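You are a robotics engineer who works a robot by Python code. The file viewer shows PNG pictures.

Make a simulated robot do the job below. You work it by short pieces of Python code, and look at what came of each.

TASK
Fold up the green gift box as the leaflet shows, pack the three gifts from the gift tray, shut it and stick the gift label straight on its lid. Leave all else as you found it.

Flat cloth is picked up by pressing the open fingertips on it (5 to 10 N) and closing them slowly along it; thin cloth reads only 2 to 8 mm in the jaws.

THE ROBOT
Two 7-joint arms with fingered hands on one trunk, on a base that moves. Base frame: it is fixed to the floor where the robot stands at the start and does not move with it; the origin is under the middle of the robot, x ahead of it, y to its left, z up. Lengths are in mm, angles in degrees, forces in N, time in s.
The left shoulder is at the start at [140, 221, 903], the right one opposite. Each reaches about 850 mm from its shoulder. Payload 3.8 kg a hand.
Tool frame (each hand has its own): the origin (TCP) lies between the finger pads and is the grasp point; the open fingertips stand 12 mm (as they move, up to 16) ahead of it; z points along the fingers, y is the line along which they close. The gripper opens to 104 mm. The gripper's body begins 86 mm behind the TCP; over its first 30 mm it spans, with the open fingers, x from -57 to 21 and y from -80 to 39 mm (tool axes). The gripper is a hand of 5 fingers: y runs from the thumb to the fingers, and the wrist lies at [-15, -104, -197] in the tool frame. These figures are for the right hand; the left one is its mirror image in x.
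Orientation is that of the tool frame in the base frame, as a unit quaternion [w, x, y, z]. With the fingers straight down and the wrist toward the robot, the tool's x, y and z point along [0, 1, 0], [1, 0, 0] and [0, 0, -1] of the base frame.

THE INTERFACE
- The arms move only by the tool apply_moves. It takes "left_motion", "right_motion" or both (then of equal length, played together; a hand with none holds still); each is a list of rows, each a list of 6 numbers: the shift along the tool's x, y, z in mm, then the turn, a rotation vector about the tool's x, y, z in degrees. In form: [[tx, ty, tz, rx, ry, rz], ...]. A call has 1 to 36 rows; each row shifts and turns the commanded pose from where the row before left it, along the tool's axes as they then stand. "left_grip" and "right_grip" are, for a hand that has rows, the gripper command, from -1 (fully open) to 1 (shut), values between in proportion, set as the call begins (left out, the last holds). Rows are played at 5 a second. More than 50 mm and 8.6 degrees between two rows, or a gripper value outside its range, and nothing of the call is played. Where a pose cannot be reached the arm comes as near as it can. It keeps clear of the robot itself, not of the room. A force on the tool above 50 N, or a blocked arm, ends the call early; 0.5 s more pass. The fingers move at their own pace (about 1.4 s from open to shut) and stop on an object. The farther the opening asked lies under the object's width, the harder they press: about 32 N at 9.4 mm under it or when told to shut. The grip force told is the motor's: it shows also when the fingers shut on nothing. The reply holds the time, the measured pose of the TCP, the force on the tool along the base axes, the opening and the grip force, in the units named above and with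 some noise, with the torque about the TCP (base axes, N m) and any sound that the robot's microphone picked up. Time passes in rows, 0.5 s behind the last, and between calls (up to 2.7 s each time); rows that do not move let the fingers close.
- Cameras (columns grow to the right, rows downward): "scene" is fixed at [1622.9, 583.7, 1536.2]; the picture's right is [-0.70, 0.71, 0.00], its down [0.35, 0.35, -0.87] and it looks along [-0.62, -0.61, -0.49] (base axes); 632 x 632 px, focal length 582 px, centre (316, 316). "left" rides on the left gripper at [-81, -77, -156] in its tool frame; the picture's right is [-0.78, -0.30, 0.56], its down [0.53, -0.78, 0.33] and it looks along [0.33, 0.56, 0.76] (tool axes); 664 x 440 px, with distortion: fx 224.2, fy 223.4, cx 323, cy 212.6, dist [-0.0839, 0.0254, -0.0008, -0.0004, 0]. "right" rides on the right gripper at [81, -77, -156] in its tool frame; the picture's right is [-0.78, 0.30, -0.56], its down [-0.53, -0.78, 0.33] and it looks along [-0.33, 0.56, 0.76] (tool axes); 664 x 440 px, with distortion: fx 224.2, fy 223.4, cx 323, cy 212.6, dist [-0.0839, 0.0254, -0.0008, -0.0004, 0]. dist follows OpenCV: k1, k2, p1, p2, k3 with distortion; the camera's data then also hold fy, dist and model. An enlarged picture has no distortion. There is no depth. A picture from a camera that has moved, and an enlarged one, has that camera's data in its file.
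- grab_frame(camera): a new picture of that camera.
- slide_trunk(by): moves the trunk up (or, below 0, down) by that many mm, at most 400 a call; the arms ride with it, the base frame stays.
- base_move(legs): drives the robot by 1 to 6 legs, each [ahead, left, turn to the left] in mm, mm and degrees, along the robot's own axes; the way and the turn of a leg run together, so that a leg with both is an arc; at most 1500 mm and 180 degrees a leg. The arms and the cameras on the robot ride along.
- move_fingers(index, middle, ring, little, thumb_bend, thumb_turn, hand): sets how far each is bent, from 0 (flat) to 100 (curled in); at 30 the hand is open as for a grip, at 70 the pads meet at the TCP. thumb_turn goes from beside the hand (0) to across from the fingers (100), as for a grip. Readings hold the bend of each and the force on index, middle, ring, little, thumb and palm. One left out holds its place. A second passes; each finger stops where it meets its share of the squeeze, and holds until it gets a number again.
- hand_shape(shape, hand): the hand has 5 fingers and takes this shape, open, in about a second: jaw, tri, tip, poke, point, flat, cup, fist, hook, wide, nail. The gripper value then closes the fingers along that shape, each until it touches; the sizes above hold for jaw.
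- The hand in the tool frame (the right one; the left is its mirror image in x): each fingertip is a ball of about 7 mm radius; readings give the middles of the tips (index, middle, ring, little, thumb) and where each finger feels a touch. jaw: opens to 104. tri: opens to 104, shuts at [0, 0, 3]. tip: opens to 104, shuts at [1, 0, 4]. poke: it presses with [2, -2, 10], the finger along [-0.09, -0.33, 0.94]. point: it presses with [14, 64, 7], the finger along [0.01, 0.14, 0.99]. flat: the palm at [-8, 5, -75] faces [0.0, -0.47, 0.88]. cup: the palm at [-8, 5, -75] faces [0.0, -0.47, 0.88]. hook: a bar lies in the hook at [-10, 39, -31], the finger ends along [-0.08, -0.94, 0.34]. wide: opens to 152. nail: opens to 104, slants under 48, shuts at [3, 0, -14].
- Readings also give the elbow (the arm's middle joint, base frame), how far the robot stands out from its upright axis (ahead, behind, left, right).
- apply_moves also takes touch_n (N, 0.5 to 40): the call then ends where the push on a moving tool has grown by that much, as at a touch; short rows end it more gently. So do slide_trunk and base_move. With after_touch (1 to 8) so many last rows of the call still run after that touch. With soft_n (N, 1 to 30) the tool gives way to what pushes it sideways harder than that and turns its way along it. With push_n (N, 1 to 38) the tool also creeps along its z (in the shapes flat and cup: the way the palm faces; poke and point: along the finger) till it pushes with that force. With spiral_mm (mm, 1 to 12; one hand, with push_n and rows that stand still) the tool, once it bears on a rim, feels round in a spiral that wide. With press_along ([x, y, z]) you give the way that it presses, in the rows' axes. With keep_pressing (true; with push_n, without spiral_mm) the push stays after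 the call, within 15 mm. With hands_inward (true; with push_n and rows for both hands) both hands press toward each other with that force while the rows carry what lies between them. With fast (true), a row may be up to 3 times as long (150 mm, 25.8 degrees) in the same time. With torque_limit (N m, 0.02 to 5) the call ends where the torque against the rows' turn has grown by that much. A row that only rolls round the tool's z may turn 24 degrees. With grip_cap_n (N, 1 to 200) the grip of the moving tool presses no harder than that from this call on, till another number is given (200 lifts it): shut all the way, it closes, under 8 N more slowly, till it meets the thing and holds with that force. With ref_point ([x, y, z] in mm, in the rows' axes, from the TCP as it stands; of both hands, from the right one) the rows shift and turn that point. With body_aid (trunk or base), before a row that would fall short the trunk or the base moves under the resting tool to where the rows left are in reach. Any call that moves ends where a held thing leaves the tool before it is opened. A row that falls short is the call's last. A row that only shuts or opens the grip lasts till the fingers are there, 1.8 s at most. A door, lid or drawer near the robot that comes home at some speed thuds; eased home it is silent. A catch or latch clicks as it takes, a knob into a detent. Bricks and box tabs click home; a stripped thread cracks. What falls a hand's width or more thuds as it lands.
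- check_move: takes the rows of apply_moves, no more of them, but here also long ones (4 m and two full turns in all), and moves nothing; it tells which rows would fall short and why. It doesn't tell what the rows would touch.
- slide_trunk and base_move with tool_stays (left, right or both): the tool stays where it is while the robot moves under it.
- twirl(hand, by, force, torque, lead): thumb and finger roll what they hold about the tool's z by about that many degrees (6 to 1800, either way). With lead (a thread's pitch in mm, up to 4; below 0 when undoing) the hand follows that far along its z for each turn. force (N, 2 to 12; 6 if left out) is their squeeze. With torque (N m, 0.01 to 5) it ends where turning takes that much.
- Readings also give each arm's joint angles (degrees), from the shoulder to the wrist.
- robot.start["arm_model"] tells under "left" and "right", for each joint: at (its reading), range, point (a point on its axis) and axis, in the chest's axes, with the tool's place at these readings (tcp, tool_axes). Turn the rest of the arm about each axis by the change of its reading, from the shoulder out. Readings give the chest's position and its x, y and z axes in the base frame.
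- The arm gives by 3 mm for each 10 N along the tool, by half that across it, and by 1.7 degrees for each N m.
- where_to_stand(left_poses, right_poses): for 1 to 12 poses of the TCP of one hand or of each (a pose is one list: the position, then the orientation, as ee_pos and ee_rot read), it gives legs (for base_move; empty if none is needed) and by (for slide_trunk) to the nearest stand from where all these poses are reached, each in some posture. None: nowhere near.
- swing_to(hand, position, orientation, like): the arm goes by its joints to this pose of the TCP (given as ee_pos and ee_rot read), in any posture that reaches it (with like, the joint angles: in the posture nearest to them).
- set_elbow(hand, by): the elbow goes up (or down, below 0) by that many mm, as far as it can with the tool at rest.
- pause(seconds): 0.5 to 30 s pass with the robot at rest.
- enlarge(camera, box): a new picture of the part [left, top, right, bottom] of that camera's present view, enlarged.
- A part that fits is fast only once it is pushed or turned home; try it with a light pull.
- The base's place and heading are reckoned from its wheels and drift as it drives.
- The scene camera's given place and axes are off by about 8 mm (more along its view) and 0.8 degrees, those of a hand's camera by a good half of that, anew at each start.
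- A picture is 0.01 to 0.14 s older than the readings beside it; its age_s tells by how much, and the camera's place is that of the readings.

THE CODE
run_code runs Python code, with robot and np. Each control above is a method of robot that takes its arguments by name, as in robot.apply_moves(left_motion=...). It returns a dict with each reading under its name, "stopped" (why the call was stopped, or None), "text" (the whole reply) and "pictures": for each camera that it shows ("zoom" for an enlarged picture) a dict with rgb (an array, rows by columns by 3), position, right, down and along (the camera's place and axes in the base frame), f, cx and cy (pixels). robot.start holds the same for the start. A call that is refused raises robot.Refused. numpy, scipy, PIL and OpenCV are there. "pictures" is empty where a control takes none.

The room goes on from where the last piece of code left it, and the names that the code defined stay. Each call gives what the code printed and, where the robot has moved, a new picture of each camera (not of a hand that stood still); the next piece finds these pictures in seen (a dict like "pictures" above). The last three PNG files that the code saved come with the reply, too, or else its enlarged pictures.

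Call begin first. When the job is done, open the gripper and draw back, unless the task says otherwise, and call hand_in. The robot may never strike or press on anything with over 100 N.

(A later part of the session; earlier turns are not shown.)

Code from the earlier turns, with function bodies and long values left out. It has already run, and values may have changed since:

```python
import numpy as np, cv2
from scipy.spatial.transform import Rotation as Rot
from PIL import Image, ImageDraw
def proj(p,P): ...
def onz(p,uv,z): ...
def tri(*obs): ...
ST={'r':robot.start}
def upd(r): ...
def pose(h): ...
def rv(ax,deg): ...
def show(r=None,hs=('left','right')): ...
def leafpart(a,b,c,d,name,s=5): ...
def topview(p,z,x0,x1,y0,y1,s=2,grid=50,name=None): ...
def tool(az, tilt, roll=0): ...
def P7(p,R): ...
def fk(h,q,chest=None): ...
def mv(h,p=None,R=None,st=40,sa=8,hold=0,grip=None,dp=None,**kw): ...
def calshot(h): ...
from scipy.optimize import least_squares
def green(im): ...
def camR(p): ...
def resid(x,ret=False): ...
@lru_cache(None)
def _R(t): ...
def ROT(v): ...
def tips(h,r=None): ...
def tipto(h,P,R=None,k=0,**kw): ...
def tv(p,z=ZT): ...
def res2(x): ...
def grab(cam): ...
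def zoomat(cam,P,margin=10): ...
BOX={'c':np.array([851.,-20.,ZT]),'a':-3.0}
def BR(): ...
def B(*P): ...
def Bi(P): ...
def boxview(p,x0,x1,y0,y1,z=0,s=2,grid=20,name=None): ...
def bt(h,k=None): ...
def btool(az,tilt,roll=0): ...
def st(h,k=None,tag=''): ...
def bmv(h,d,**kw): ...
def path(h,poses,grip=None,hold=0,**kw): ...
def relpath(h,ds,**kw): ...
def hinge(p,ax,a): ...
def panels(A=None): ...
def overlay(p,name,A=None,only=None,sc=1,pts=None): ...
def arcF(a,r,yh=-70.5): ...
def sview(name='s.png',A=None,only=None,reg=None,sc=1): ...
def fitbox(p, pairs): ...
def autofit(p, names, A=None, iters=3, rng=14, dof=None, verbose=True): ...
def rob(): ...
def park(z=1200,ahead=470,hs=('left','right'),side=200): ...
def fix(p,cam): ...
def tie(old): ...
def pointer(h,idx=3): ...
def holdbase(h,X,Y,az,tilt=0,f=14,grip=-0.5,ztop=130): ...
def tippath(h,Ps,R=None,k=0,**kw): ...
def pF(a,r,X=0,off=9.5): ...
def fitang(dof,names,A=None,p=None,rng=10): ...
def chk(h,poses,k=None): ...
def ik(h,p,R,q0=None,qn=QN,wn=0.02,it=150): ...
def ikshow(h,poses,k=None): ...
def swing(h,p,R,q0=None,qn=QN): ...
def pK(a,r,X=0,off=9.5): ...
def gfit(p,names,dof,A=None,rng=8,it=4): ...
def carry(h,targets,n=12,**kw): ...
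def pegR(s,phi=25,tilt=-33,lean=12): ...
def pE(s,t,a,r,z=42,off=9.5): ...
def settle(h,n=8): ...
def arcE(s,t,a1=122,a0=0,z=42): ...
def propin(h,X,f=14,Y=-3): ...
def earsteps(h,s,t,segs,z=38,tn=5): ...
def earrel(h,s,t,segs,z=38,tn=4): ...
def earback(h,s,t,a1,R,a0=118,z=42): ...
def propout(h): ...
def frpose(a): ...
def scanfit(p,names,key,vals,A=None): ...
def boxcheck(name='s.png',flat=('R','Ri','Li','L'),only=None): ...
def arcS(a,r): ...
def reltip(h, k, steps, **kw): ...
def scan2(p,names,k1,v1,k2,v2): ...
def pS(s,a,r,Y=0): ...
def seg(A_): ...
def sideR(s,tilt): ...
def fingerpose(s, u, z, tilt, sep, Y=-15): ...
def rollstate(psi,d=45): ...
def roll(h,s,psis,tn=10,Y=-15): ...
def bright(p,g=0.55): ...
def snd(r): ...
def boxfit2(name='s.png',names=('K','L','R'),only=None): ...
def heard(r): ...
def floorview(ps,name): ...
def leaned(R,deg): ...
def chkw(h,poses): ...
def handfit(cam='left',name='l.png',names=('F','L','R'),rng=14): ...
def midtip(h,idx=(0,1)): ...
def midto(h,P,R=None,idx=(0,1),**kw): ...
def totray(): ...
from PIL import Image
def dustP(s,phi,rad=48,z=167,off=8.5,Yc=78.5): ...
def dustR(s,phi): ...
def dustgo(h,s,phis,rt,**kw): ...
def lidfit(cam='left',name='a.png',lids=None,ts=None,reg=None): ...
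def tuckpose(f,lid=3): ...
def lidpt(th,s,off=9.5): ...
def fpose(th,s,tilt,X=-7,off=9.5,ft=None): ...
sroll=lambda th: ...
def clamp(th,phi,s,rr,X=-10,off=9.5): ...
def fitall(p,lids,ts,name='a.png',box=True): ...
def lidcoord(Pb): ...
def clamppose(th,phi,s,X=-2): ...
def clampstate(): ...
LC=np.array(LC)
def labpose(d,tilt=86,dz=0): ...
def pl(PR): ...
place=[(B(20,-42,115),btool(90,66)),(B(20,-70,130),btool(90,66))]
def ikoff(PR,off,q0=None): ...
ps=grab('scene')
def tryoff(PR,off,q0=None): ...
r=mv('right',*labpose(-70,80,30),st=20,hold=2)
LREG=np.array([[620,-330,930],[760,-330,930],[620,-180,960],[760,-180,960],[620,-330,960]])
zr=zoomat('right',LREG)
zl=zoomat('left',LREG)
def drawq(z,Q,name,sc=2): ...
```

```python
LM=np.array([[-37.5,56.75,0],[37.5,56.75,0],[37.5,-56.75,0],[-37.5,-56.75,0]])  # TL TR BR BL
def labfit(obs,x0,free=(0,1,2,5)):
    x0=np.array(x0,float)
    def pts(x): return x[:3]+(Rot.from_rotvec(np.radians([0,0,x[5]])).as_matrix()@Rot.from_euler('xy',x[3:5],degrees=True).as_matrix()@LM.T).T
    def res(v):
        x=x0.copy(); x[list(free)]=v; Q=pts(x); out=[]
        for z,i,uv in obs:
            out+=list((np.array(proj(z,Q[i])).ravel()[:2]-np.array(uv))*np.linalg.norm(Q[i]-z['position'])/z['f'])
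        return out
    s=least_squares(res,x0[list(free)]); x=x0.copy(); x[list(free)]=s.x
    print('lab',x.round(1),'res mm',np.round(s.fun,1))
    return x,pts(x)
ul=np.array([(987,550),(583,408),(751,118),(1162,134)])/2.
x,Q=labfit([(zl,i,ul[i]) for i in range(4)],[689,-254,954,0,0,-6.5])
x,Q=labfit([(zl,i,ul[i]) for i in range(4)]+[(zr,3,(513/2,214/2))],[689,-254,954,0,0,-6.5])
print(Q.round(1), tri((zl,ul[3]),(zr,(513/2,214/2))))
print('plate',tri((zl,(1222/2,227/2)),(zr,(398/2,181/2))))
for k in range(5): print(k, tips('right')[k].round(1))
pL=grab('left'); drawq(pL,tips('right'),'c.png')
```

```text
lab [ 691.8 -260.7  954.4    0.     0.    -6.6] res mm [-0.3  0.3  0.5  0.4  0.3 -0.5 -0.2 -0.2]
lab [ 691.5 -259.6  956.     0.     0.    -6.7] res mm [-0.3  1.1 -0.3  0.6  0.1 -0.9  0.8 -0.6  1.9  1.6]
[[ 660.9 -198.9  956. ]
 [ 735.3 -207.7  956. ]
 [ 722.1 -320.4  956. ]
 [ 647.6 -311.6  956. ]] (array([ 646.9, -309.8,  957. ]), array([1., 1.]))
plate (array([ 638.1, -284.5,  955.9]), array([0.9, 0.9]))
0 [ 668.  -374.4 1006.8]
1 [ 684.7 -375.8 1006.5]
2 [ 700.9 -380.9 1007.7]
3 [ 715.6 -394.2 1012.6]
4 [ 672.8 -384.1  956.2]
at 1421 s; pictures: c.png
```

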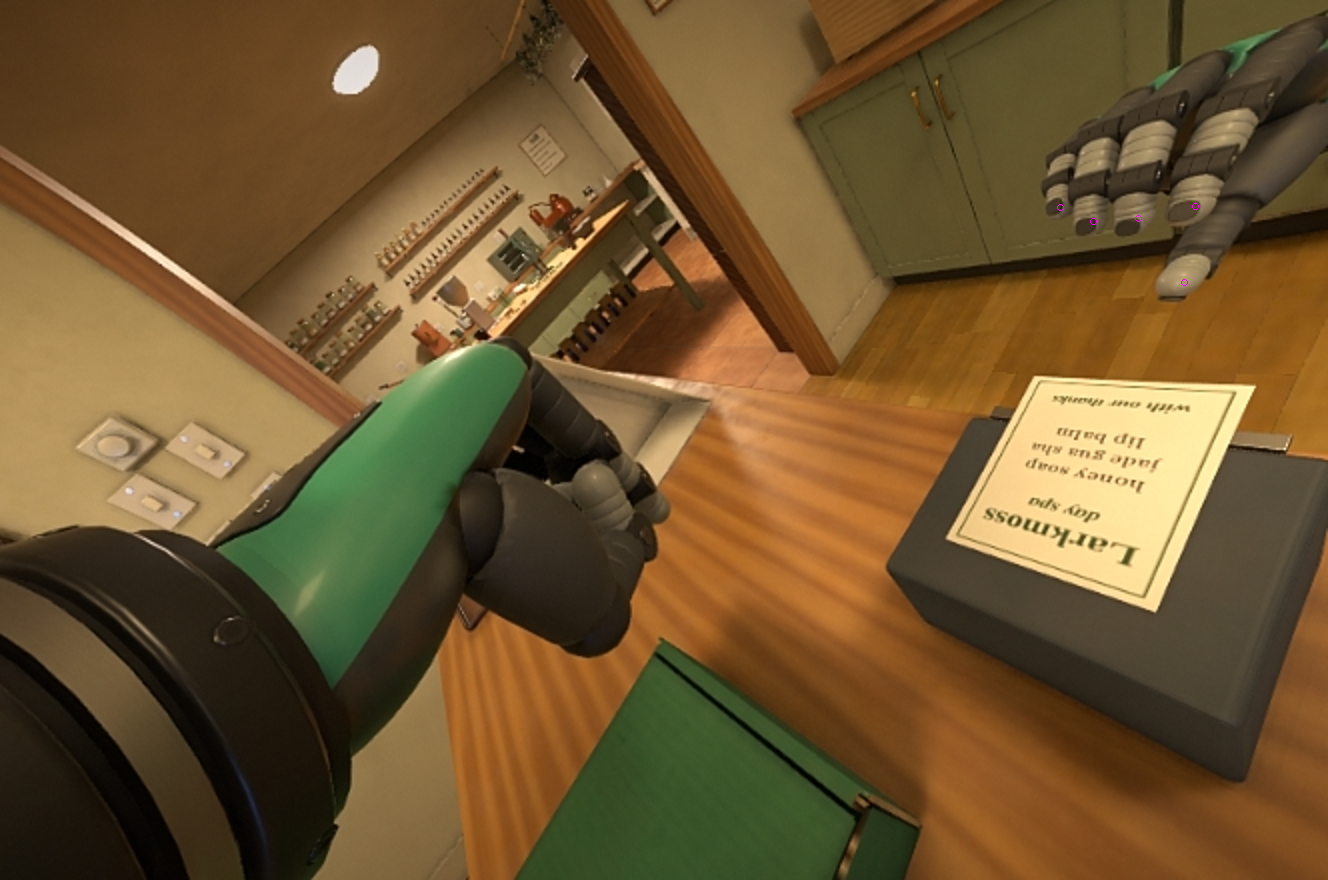

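```python
LB=np.array([684.5,-315.0,956.0]); LH=83.4; LU=np.array([np.cos(np.radians(LH)),np.sin(np.radians(LH)),0])
r=mv('right',*labpose(-30,87,0),st=10,touch_n=3,hold=2); print(r['stopped'])
print(tips('right').round(1))
r=mv('right',*labpose(11,87,0),st=4,touch_n=2,hold=3); print(r['stopped'])
show(hs=('right',)); print(tips('right').round(1)); print([(round((t-LB)@LU,1),round(t[2]-LB[2],1)) for t in tips('right')])
zr=zoomat('right',np.array([[630,-340,920],[740,-340,920],[630,-270,985],[740,-270,985]])); zl=zoomat('left',np.array([[620,-340,930],[760,-340,930],[620,-230,990],[760,-230,990]]))
drawq(zr,Q,'a.png'); drawq(zl,Q,'b.png')
zs=zoomat('scene',np.array([[620,-380,900],[760,-380,900],[620,-200,1000],[760,-200,960]])); Image.fromarray(zs['rgb']).save('c.png')
```

```text
None
[[ 672.2 -343.7  980.9]
 [ 689.  -345.1  980.5]
 [ 705.1 -350.4  981.2]
 [ 719.7 -364.1  984.5]
 [ 677.2 -347.4  929.6]]
None
t=1426.5 stopped=None
 right p=[ 683.7 -305.8  954.8] z=[0.11, 0.99, -0.05] y=[0.01, 0.05, 1.0] F=[0.6 0.2 0.2] open=37.5 gf=0.1 ff=[0.  0.  0.1 0.  0.  0. ]
[[ 678.1 -300.9  979.6]
 [ 694.9 -302.3  979.3]
 [ 711.  -307.5  980.1]
 [ 725.7 -321.2  983.5]
 [ 683.5 -304.4  928.3]]
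[(np.float64(13.3), np.float64(23.6)), (np.float64(13.8), np.float64(23.3)), (np.float64(10.5), np.float64(24.1)), (np.float64(-1.4), np.float64(27.5)), (np.float64(10.4), np.float64(-27.7))]
at 1427 s; pictures: scene, right, a.png, b.png, c.png
```

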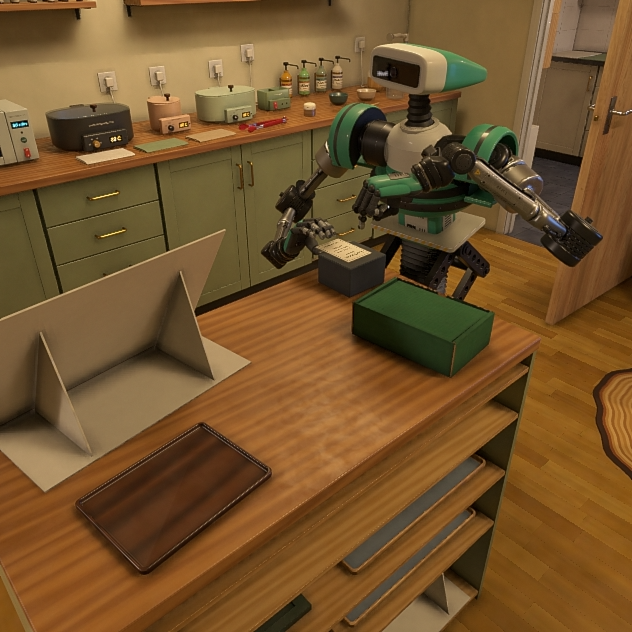

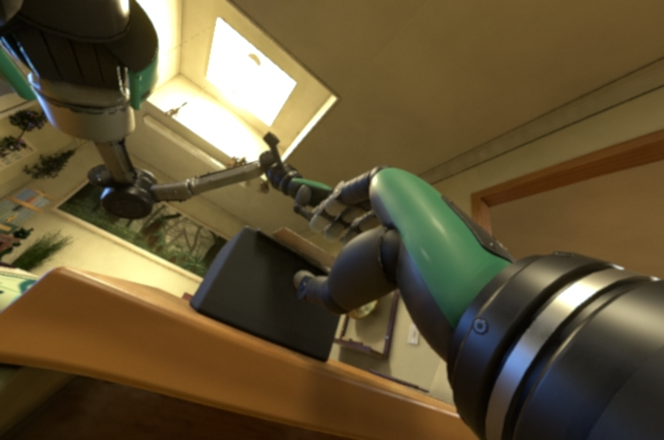

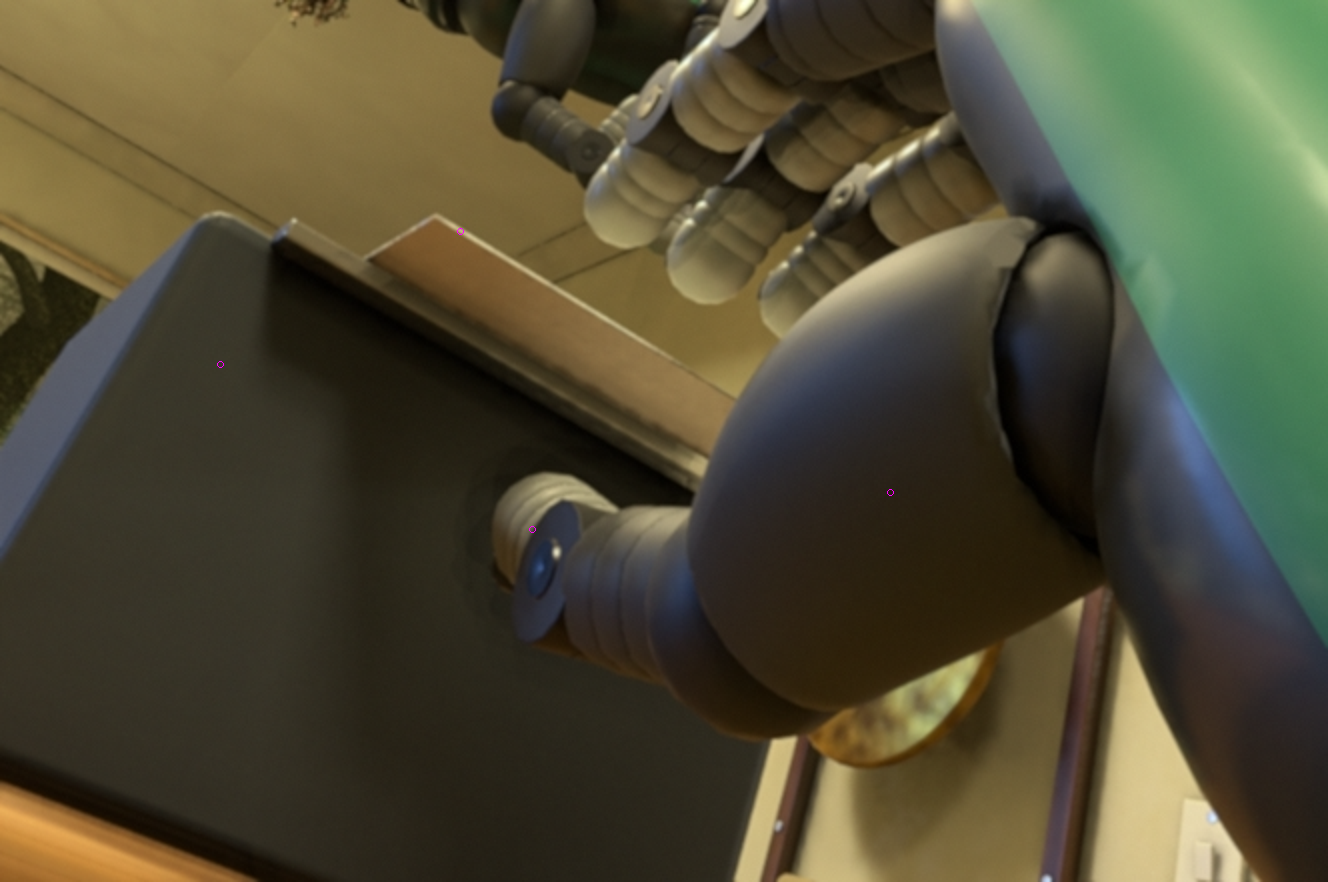

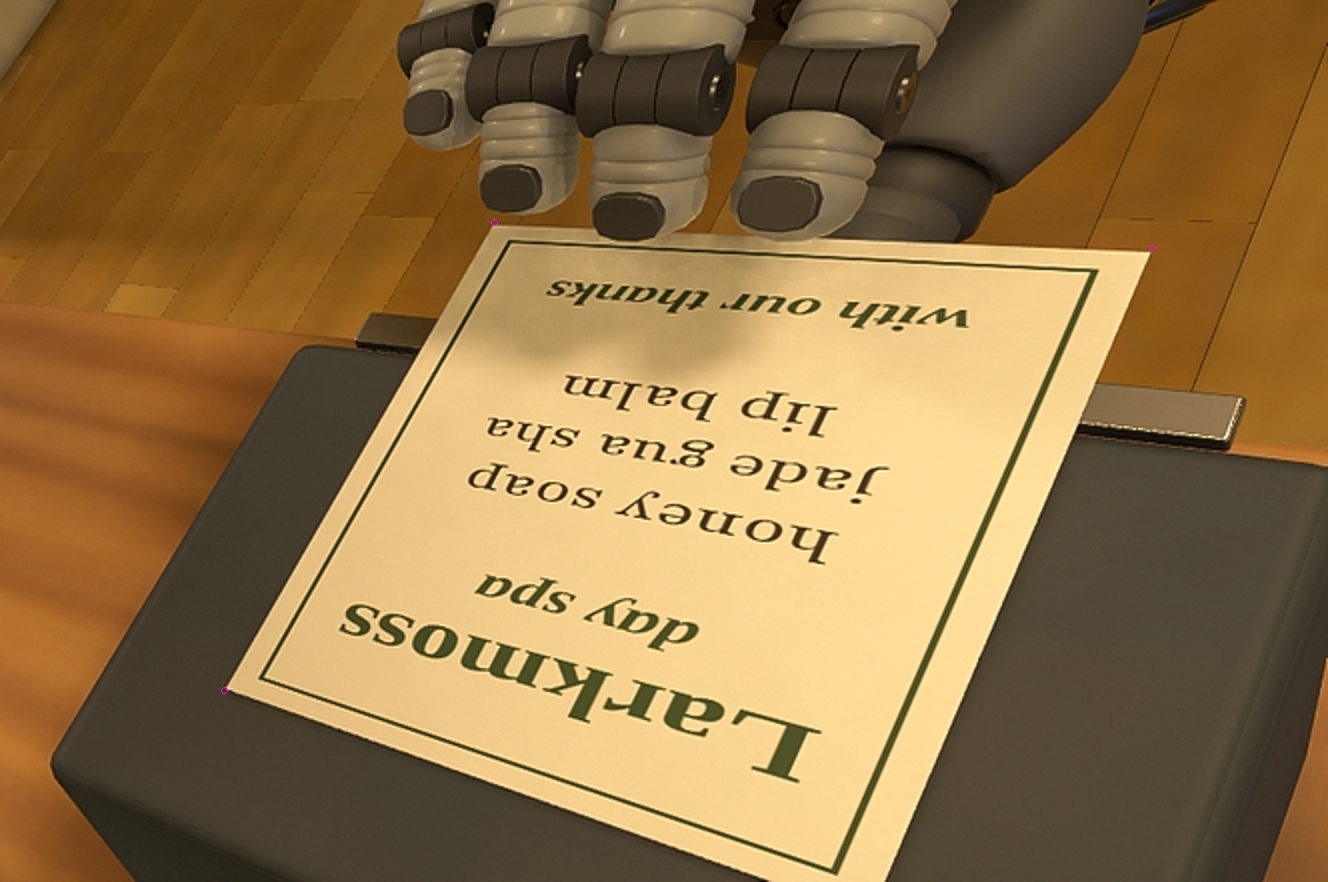

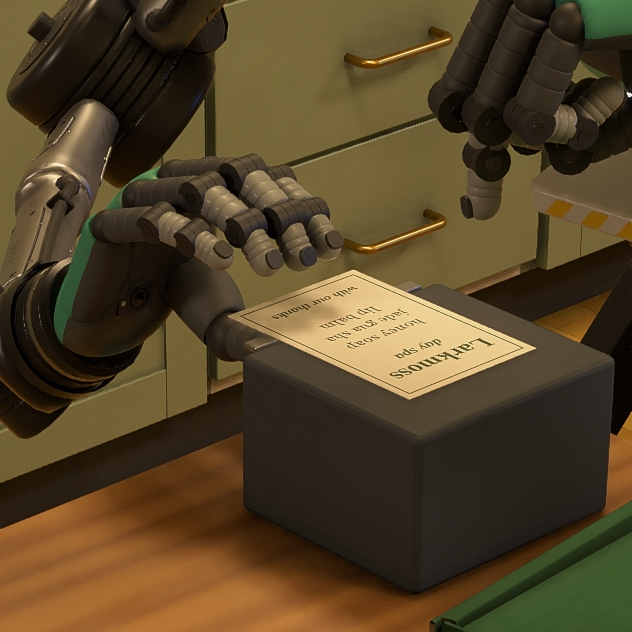

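```python
r=mv('right',*labpose(11.5,87,2.2),st=2,hold=2)
print([(round((t-LB)@LU,1),round(t[2]-LB[2],1)) for t in tips('right')])
r=robot.apply_moves(right_motion=[[0,0,0,0,0,0]]*12,right_grip=1,grip_cap_n=6);upd(r)
show(hs=('right',)); print([(round((t-LB)@LU,1),round(t[2]-LB[2],1)) for t in tips('right')]); heard(r)
zr=zoomat('right',np.array([[630,-340,920],[740,-340,920],[630,-270,985],[740,-270,985]])); zl=zoomat('left',np.array([[620,-340,930],[760,-340,930],[620,-180,990],[760,-180,990]]))
drawq(zr,Q,'a.png'); drawq(zl,Q,'b.png')
zs=zoomat('scene',np.array([[620,-380,900],[760,-380,900],[620,-200,1000],[760,-200,960]])); Image.fromarray(zs['rgb']).save('c.png')
```

```text
[(np.float64(12.6), np.float64(29.1)), (np.float64(13.1), np.float64(28.8)), (np.float64(9.6), np.float64(29.7)), (np.float64(-2.4), np.float64(33.3)), (np.float64(9.5), np.float64(-22.2))]
t=1431.4 stopped=None
 right p=[ 682.7 -307.8  960.7] z=[0.12, 0.99, -0.05] y=[-0.0, 0.06, 1.0] F=[-0.3 -0.1  1.4] open=0.0 gf=5.3 ff=[1.4 3.2 0.8 0.  4.3 0.1]
[(np.float64(10.2), np.float64(9.2)), (np.float64(10.7), np.float64(6.5)), (np.float64(8.0), np.float64(5.9)), (np.float64(-6.1), np.float64(7.3)), (np.float64(9.6), np.float64(-4.4))]
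at 1431 s; pictures: scene, right, a.png, b.png, c.png
```

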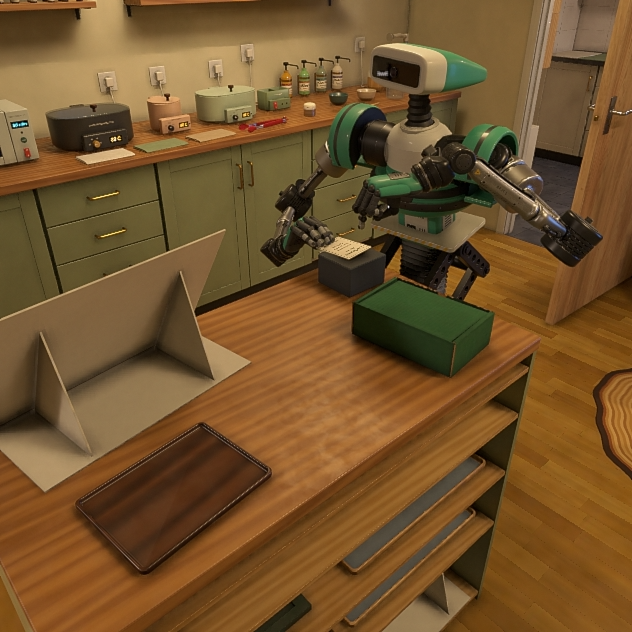

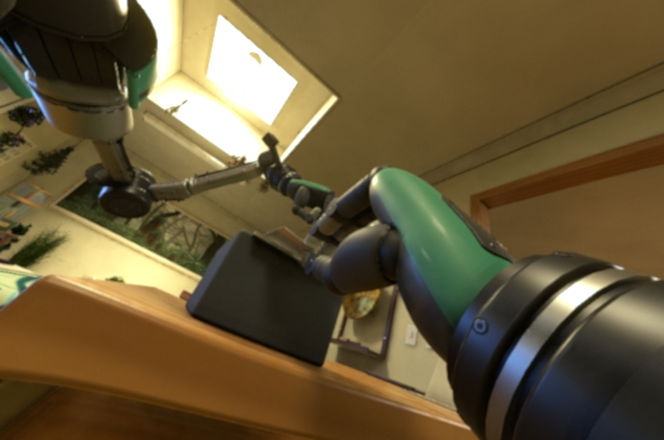

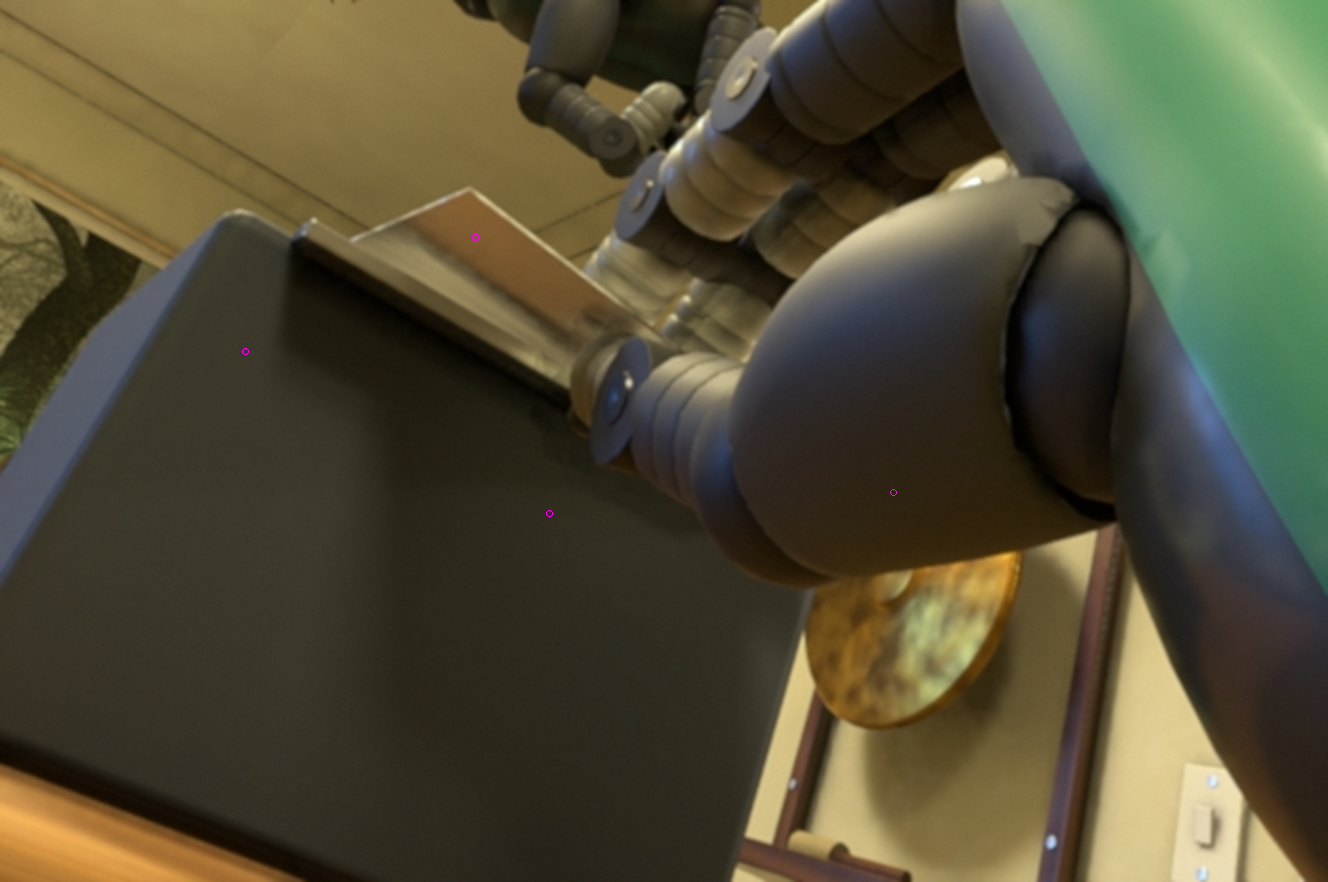

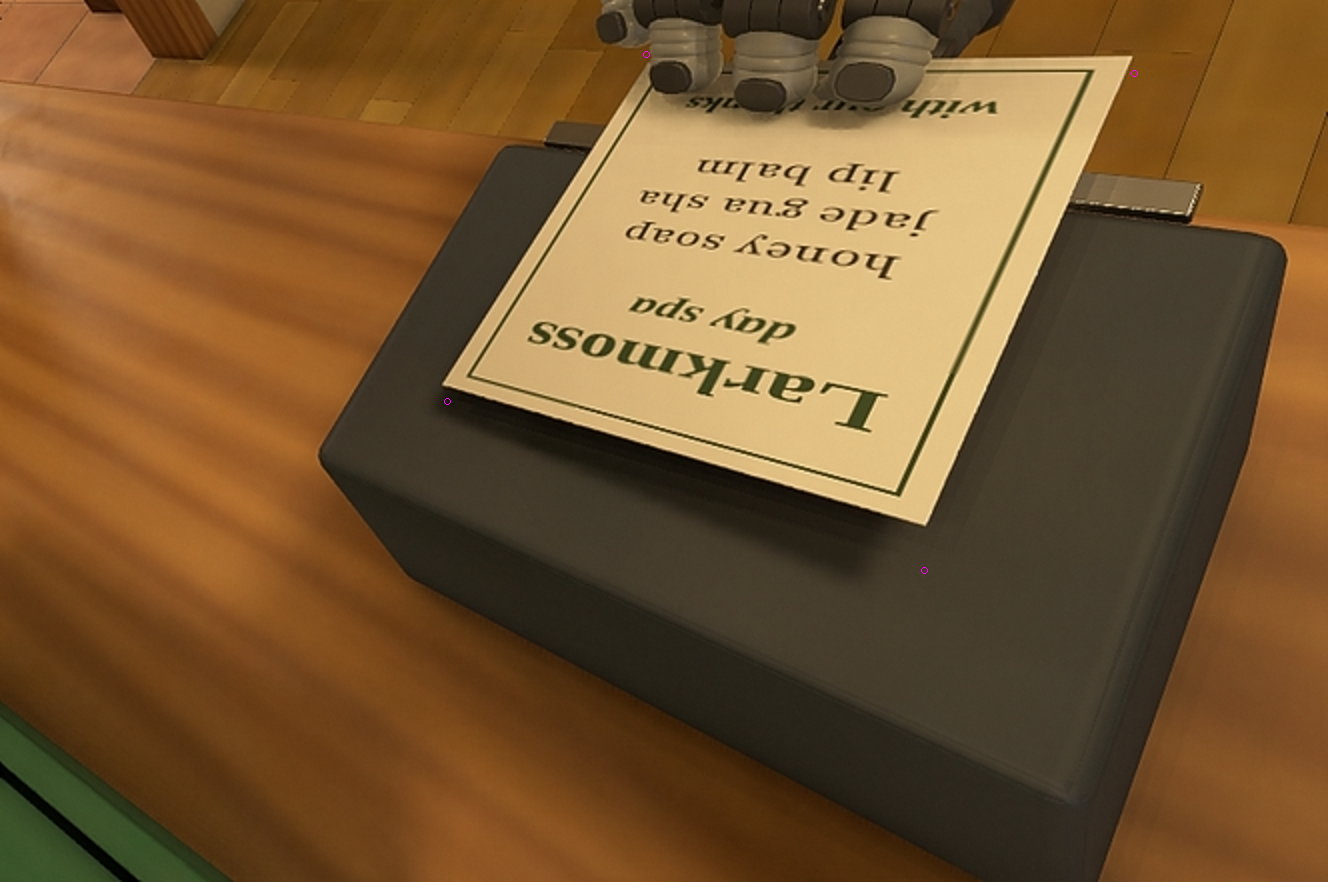

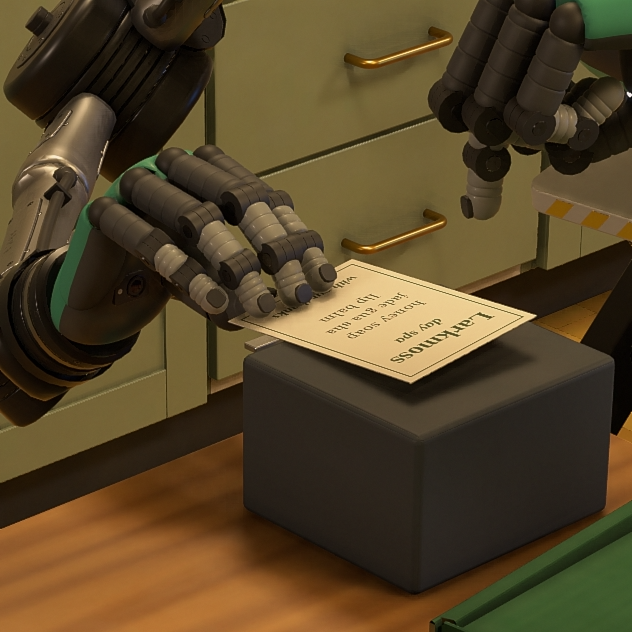

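```python
r=mv('right',dp=np.array([0,0,12.])-LU*4,st=4,touch_n=3); print(r['stopped'])
r=mv('right',dp=np.array([0,0,28.])-LU*4,st=6,hold=3); print(r['stopped'])
show(hs=('right',)); print(r['right_fingertips'])
Pc=pose('right')[0]+LU*45
reg=np.array([Pc+[a,b,c] for a in (-55,55) for b in (-75,75) for c in (-15,25)])
zl=zoomat('left',reg); zs=zoomat('scene',reg); zr=zoomat('right',reg)
drawq(zl,[],'a.png'); drawq(zs,[],'b.png'); drawq(zr,[],'c.png')
```

```text
None
None
t=1434.4 stopped=None
 right p=[ 682.7 -317.   999.6] z=[0.12, 0.99, -0.06] y=[0.0, 0.06, 1.0] F=[ 0.3  0.3 -0.6] open=0.0 gf=5.9 ff=[2.2 2.  0.  0.1 4.4 0. ]
[[6.1, 5.1, 3.3], [-9.6, 1.9, 3.7], [-27.1, 0.6, -0.6], [-42.6, 1.6, -12.9], [-0.2, -8.9, 3.1]]
at 1434 s; pictures: scene, right, a.png, b.png, c.png
```

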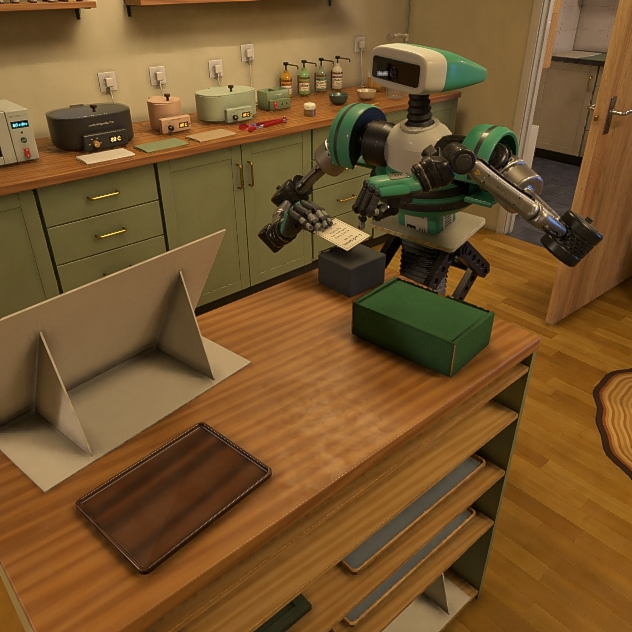

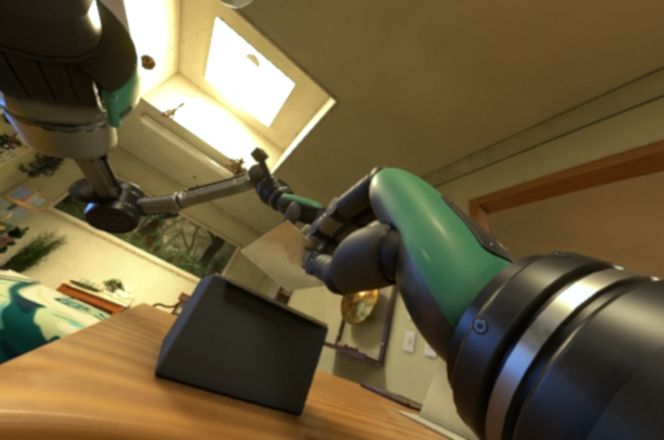

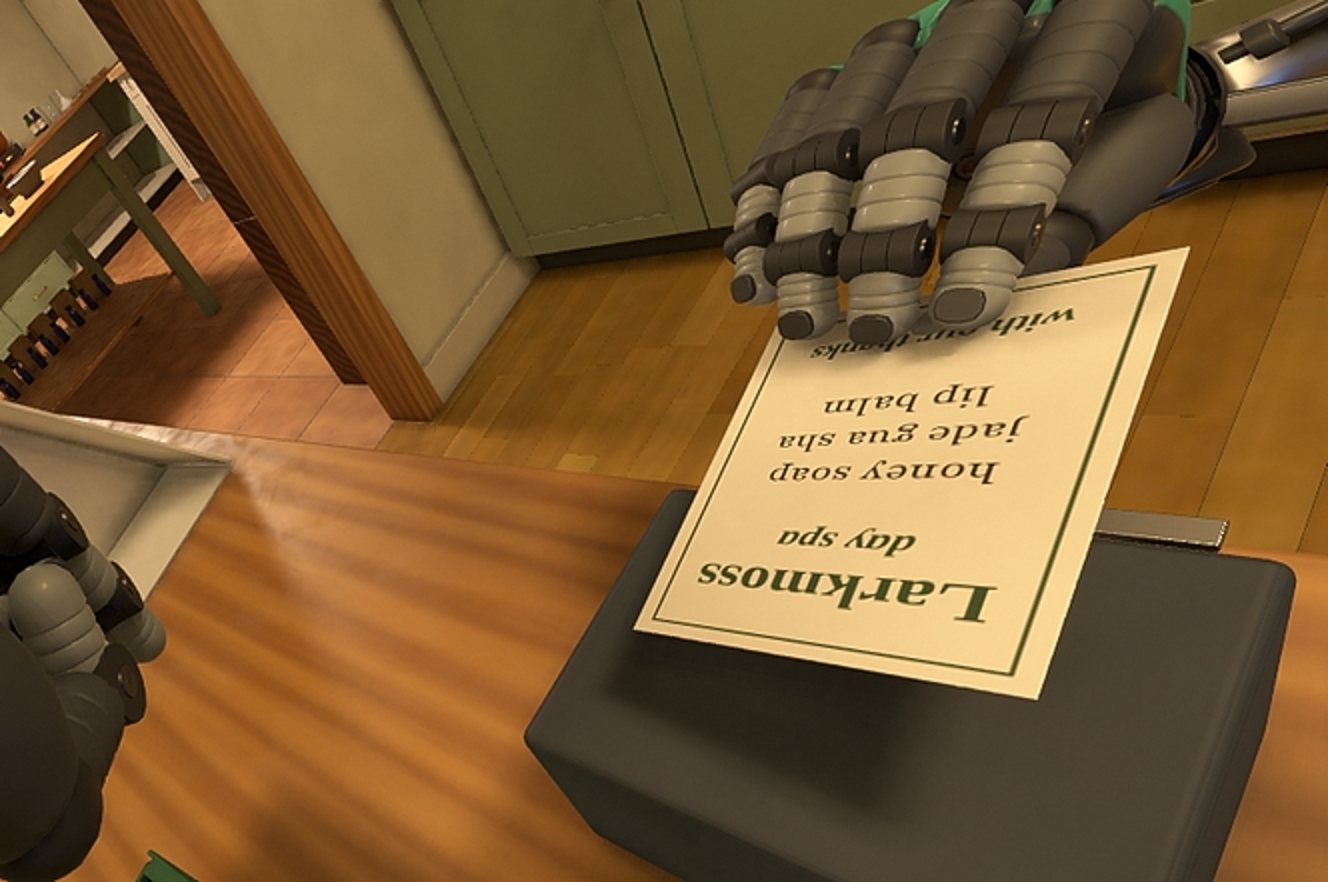

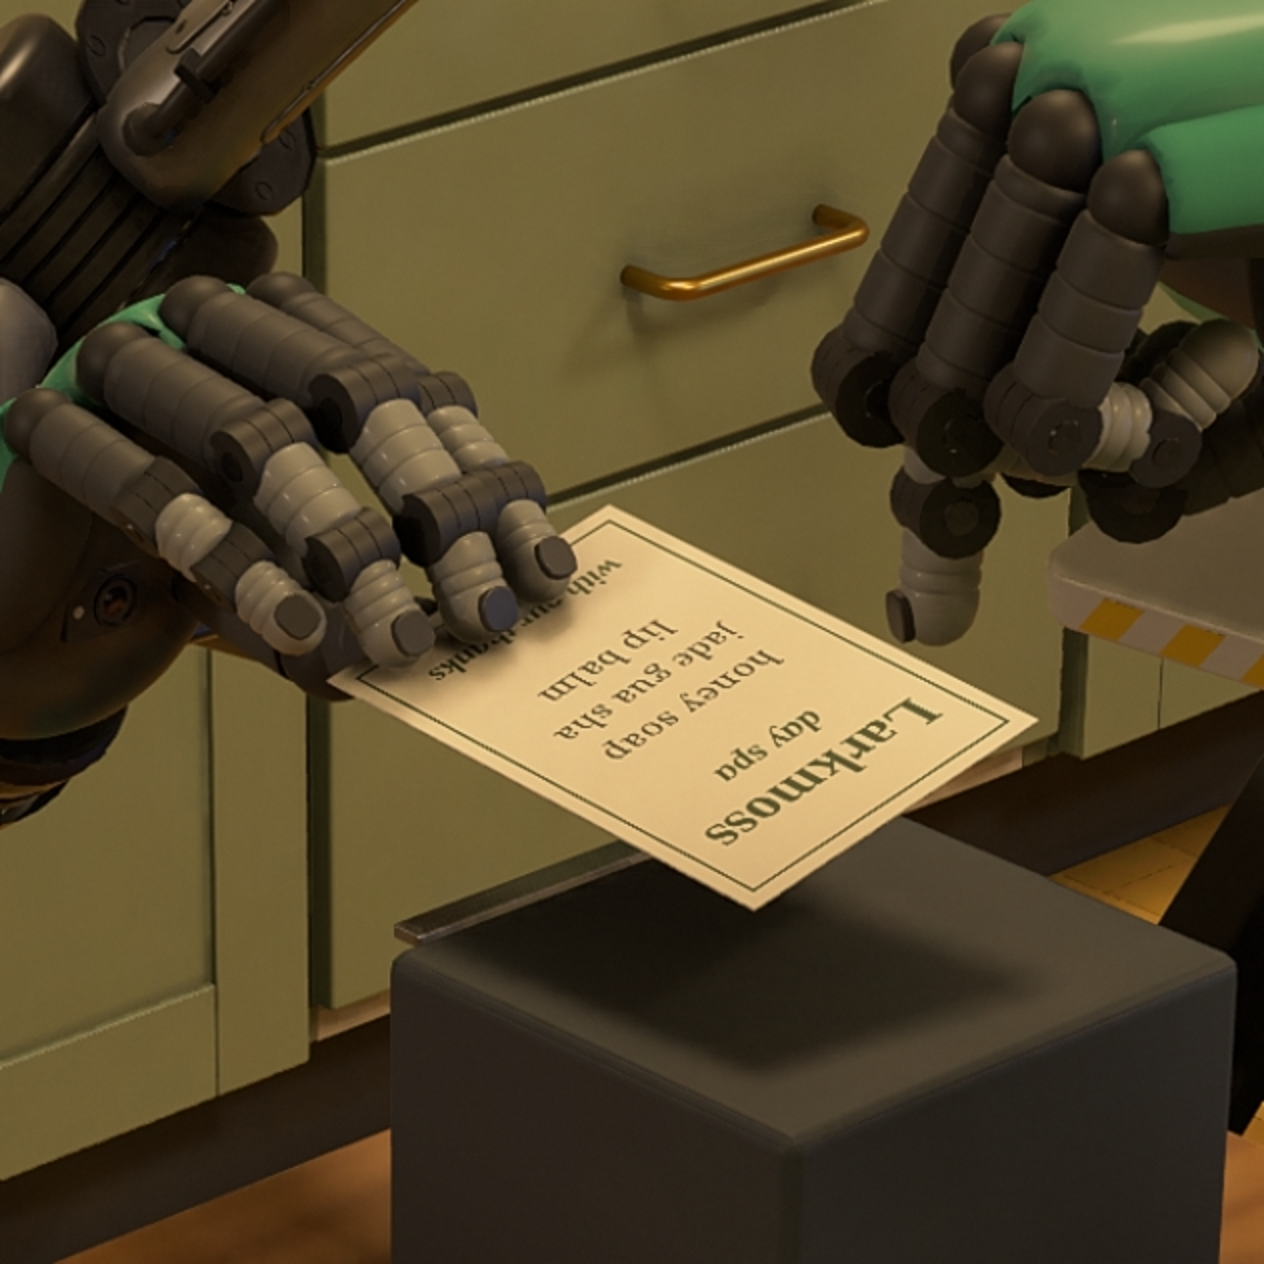

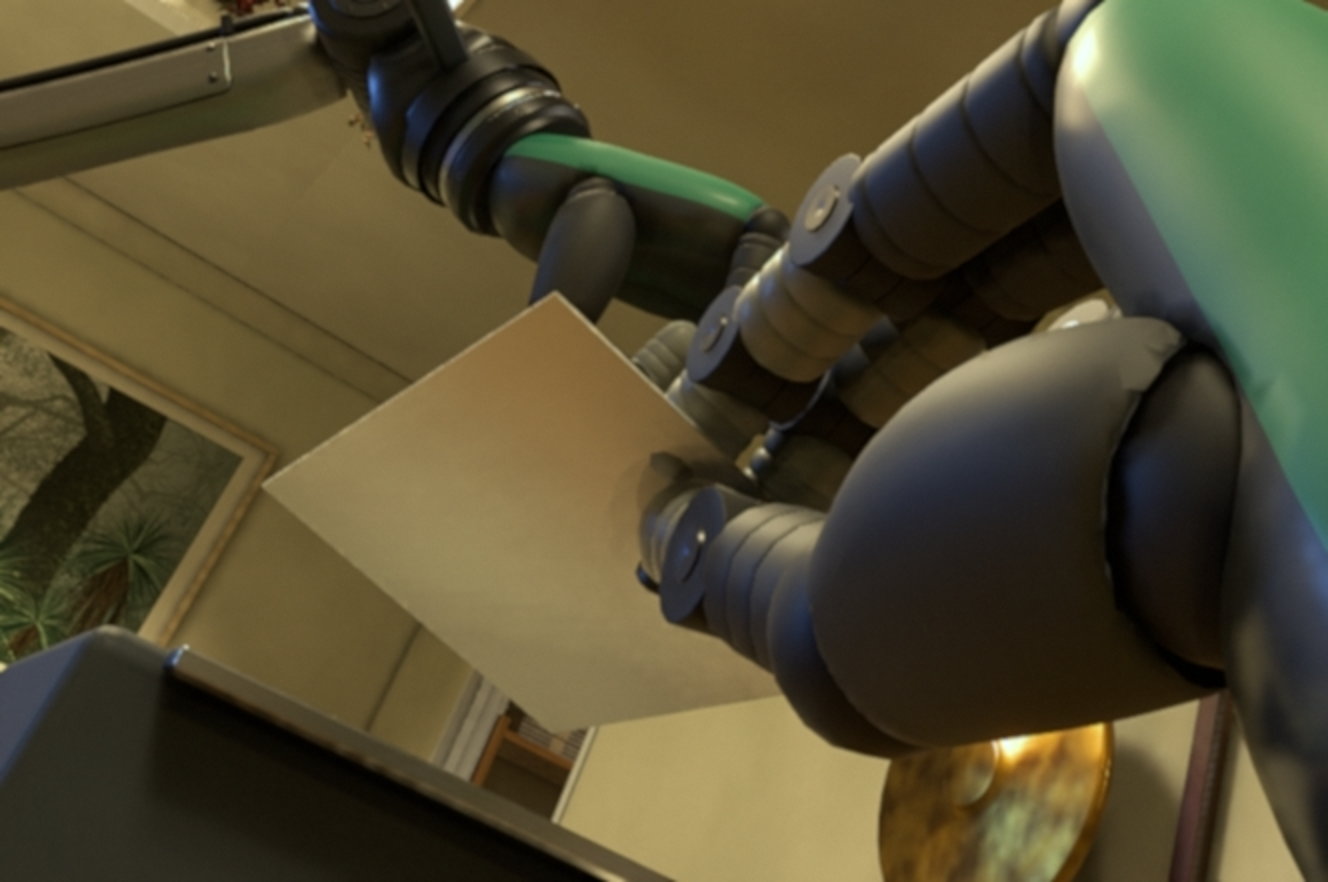

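```python
ALL=(0,1,2,3,4,5)
obs=[(zl,0,(1037/2,698/2)),(zl,1,(634/2,630/2)),(zl,3,(1190/2,247/2)),(zr,3,(555/2,292/2)),(zr,0,(263/2,486/2)),(zr,1,(553/2,733/2))]
x,Q=labfit(obs,[688,-268,992,-5,12,-6.5],ALL)
Ph,Rh=pose('right')
QT=(Q-Ph)@Rh; print(QT.round(1))
x2,Q2=labfit([(zs,i,np.array(u)/2) for i,u in enumerate([(1038,719),(755,910),(328,682),(608,505)])],x,ALL)
```

```text
lab [ 687.9 -266.6  994.2   -4.7   12.8   -5.6] res mm [ 1.5  2.3 -0.5  2.   1.4 -0.6  3.4  2.5  3.9 -0.1  2.4  0.5]
[[ 39.9   4.7 106.2]
 [-33.1 -12.2 108.9]
 [-38.   -9.7  -4.5]
 [ 35.    7.2  -7.2]]
lab [ 683.  -264.9  989.9   -5.3   12.4   -5.7] res mm [-0. -0.  0.  0. -0. -0.  0.  0.]
at 1434 s; pictures: none, as the robot has not moved
```

```python
way=[(np.array([700,-380,1080.]),tool(75,80)),(np.array([800,-440,1110.]),tool(40,72)),(np.array([860,-470,1110.]),tool(0,66))]
print(chkw('right',way))
for P,R in way:
    r=mv('right',P,R,st=20,sa=5)
    print(r['stopped'],r['right_joint angles'],r['right_elbow'],r['right_finger forces'])
    if r['stopped']: break
show()
```

```text
every row is in reach
True
None [20.7, 59.9, -18.4, 123.3, 2.4, 38.7, 72.0] [387.0, -765.2, 963.8] [2.3, 1.9, 0.1, 0.1, 4.3, 0.1]
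None [19.5, 61.6, -7.8, 129.4, 3.5, 0.4, 65.7] [384.2, -774.1, 973.9] [2.2, 1.9, 0.1, 0.0, 4.4, 0.0]
None [36.9, 39.1, -24.3, 132.6, -18.8, -54.6, 53.6] [457.1, -692.6, 911.6] [2.2, 2.0, 0.0, 0.0, 4.3, 0.0]
t=1440.6 stopped=None
 left p=[ 789.2 -127.8 1084.7] z=[0.31, -0.28, -0.91] y=[0.67, -0.61, 0.42] F=[-0.5 -0.4  0. ] open=0.0 gf=0.0 ff=[0.  0.  0.1 0.1 0.1 0.1]
 right p=[ 859.6 -470.  1111.6] z=[0.91, -0.0, -0.41] y=[0.41, 0.0, 0.91] F=[ 0.3  0.  -0.3] open=0.0 gf=6.1 ff=[2.2 2.  0.  0.  4.3 0. ]
at 1441 s; pictures: scene, right
```

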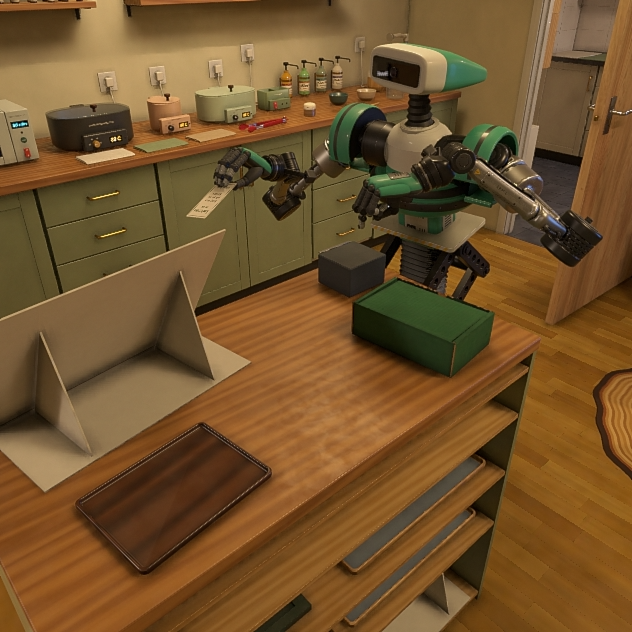

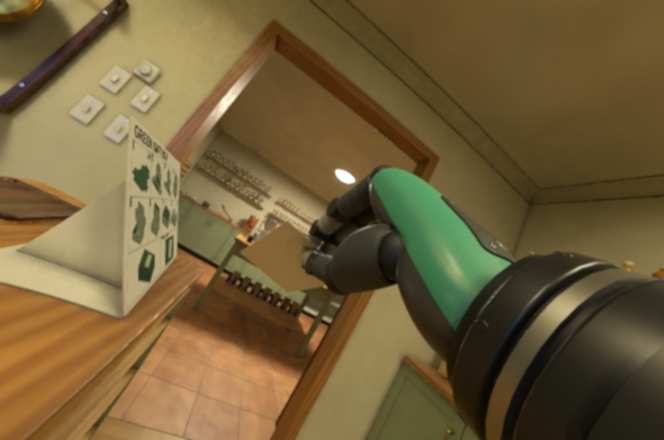

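```python
r=robot.base_move(legs=[[-100,0,0],[0,410,0]]);upd(r);print(r['robot x, y, heading'],r['stopped'])
show()
print(chkw('left',[(B(-150,20,220),btool(55,22))]))
r=mv('left',B(-150,20,220),btool(55,22),st=20,hold=2); print(r['left_joint angles'])
for rng in (20,8): handfit(names=('F','L','R'),rng=rng)
```

```text
[178.1, 121.6, -0.7] None
t=1444.8 stopped=None
 left p=[ 697.   289.5 1082.8] z=[0.31, -0.28, -0.91] y=[0.67, -0.61, 0.42] F=[ 0.3 -1.3  0.1] open=0.0 gf=0.1 ff=[0. 0. 0. 0. 0. 0.]
 right p=[ 764.6  -52.8 1111.4] z=[0.91, -0.01, -0.41] y=[0.41, 0.0, 0.91] F=[-0.2 -0.1  0.2] open=0.0 gf=6.2 ff=[2.4 1.9 0.  0.  4.4 0.1]
every row is in reach
True
[82.3, 32.2, -41.8, 95.3, 59.3, -71.2, 14.1]
fit [799.7  38.3 -89.5] n 162 med 0.65
fit [799.7  38.3 -89.5] n 160 med 0.55
at 1447 s; pictures: scene, right, left, l.png
```

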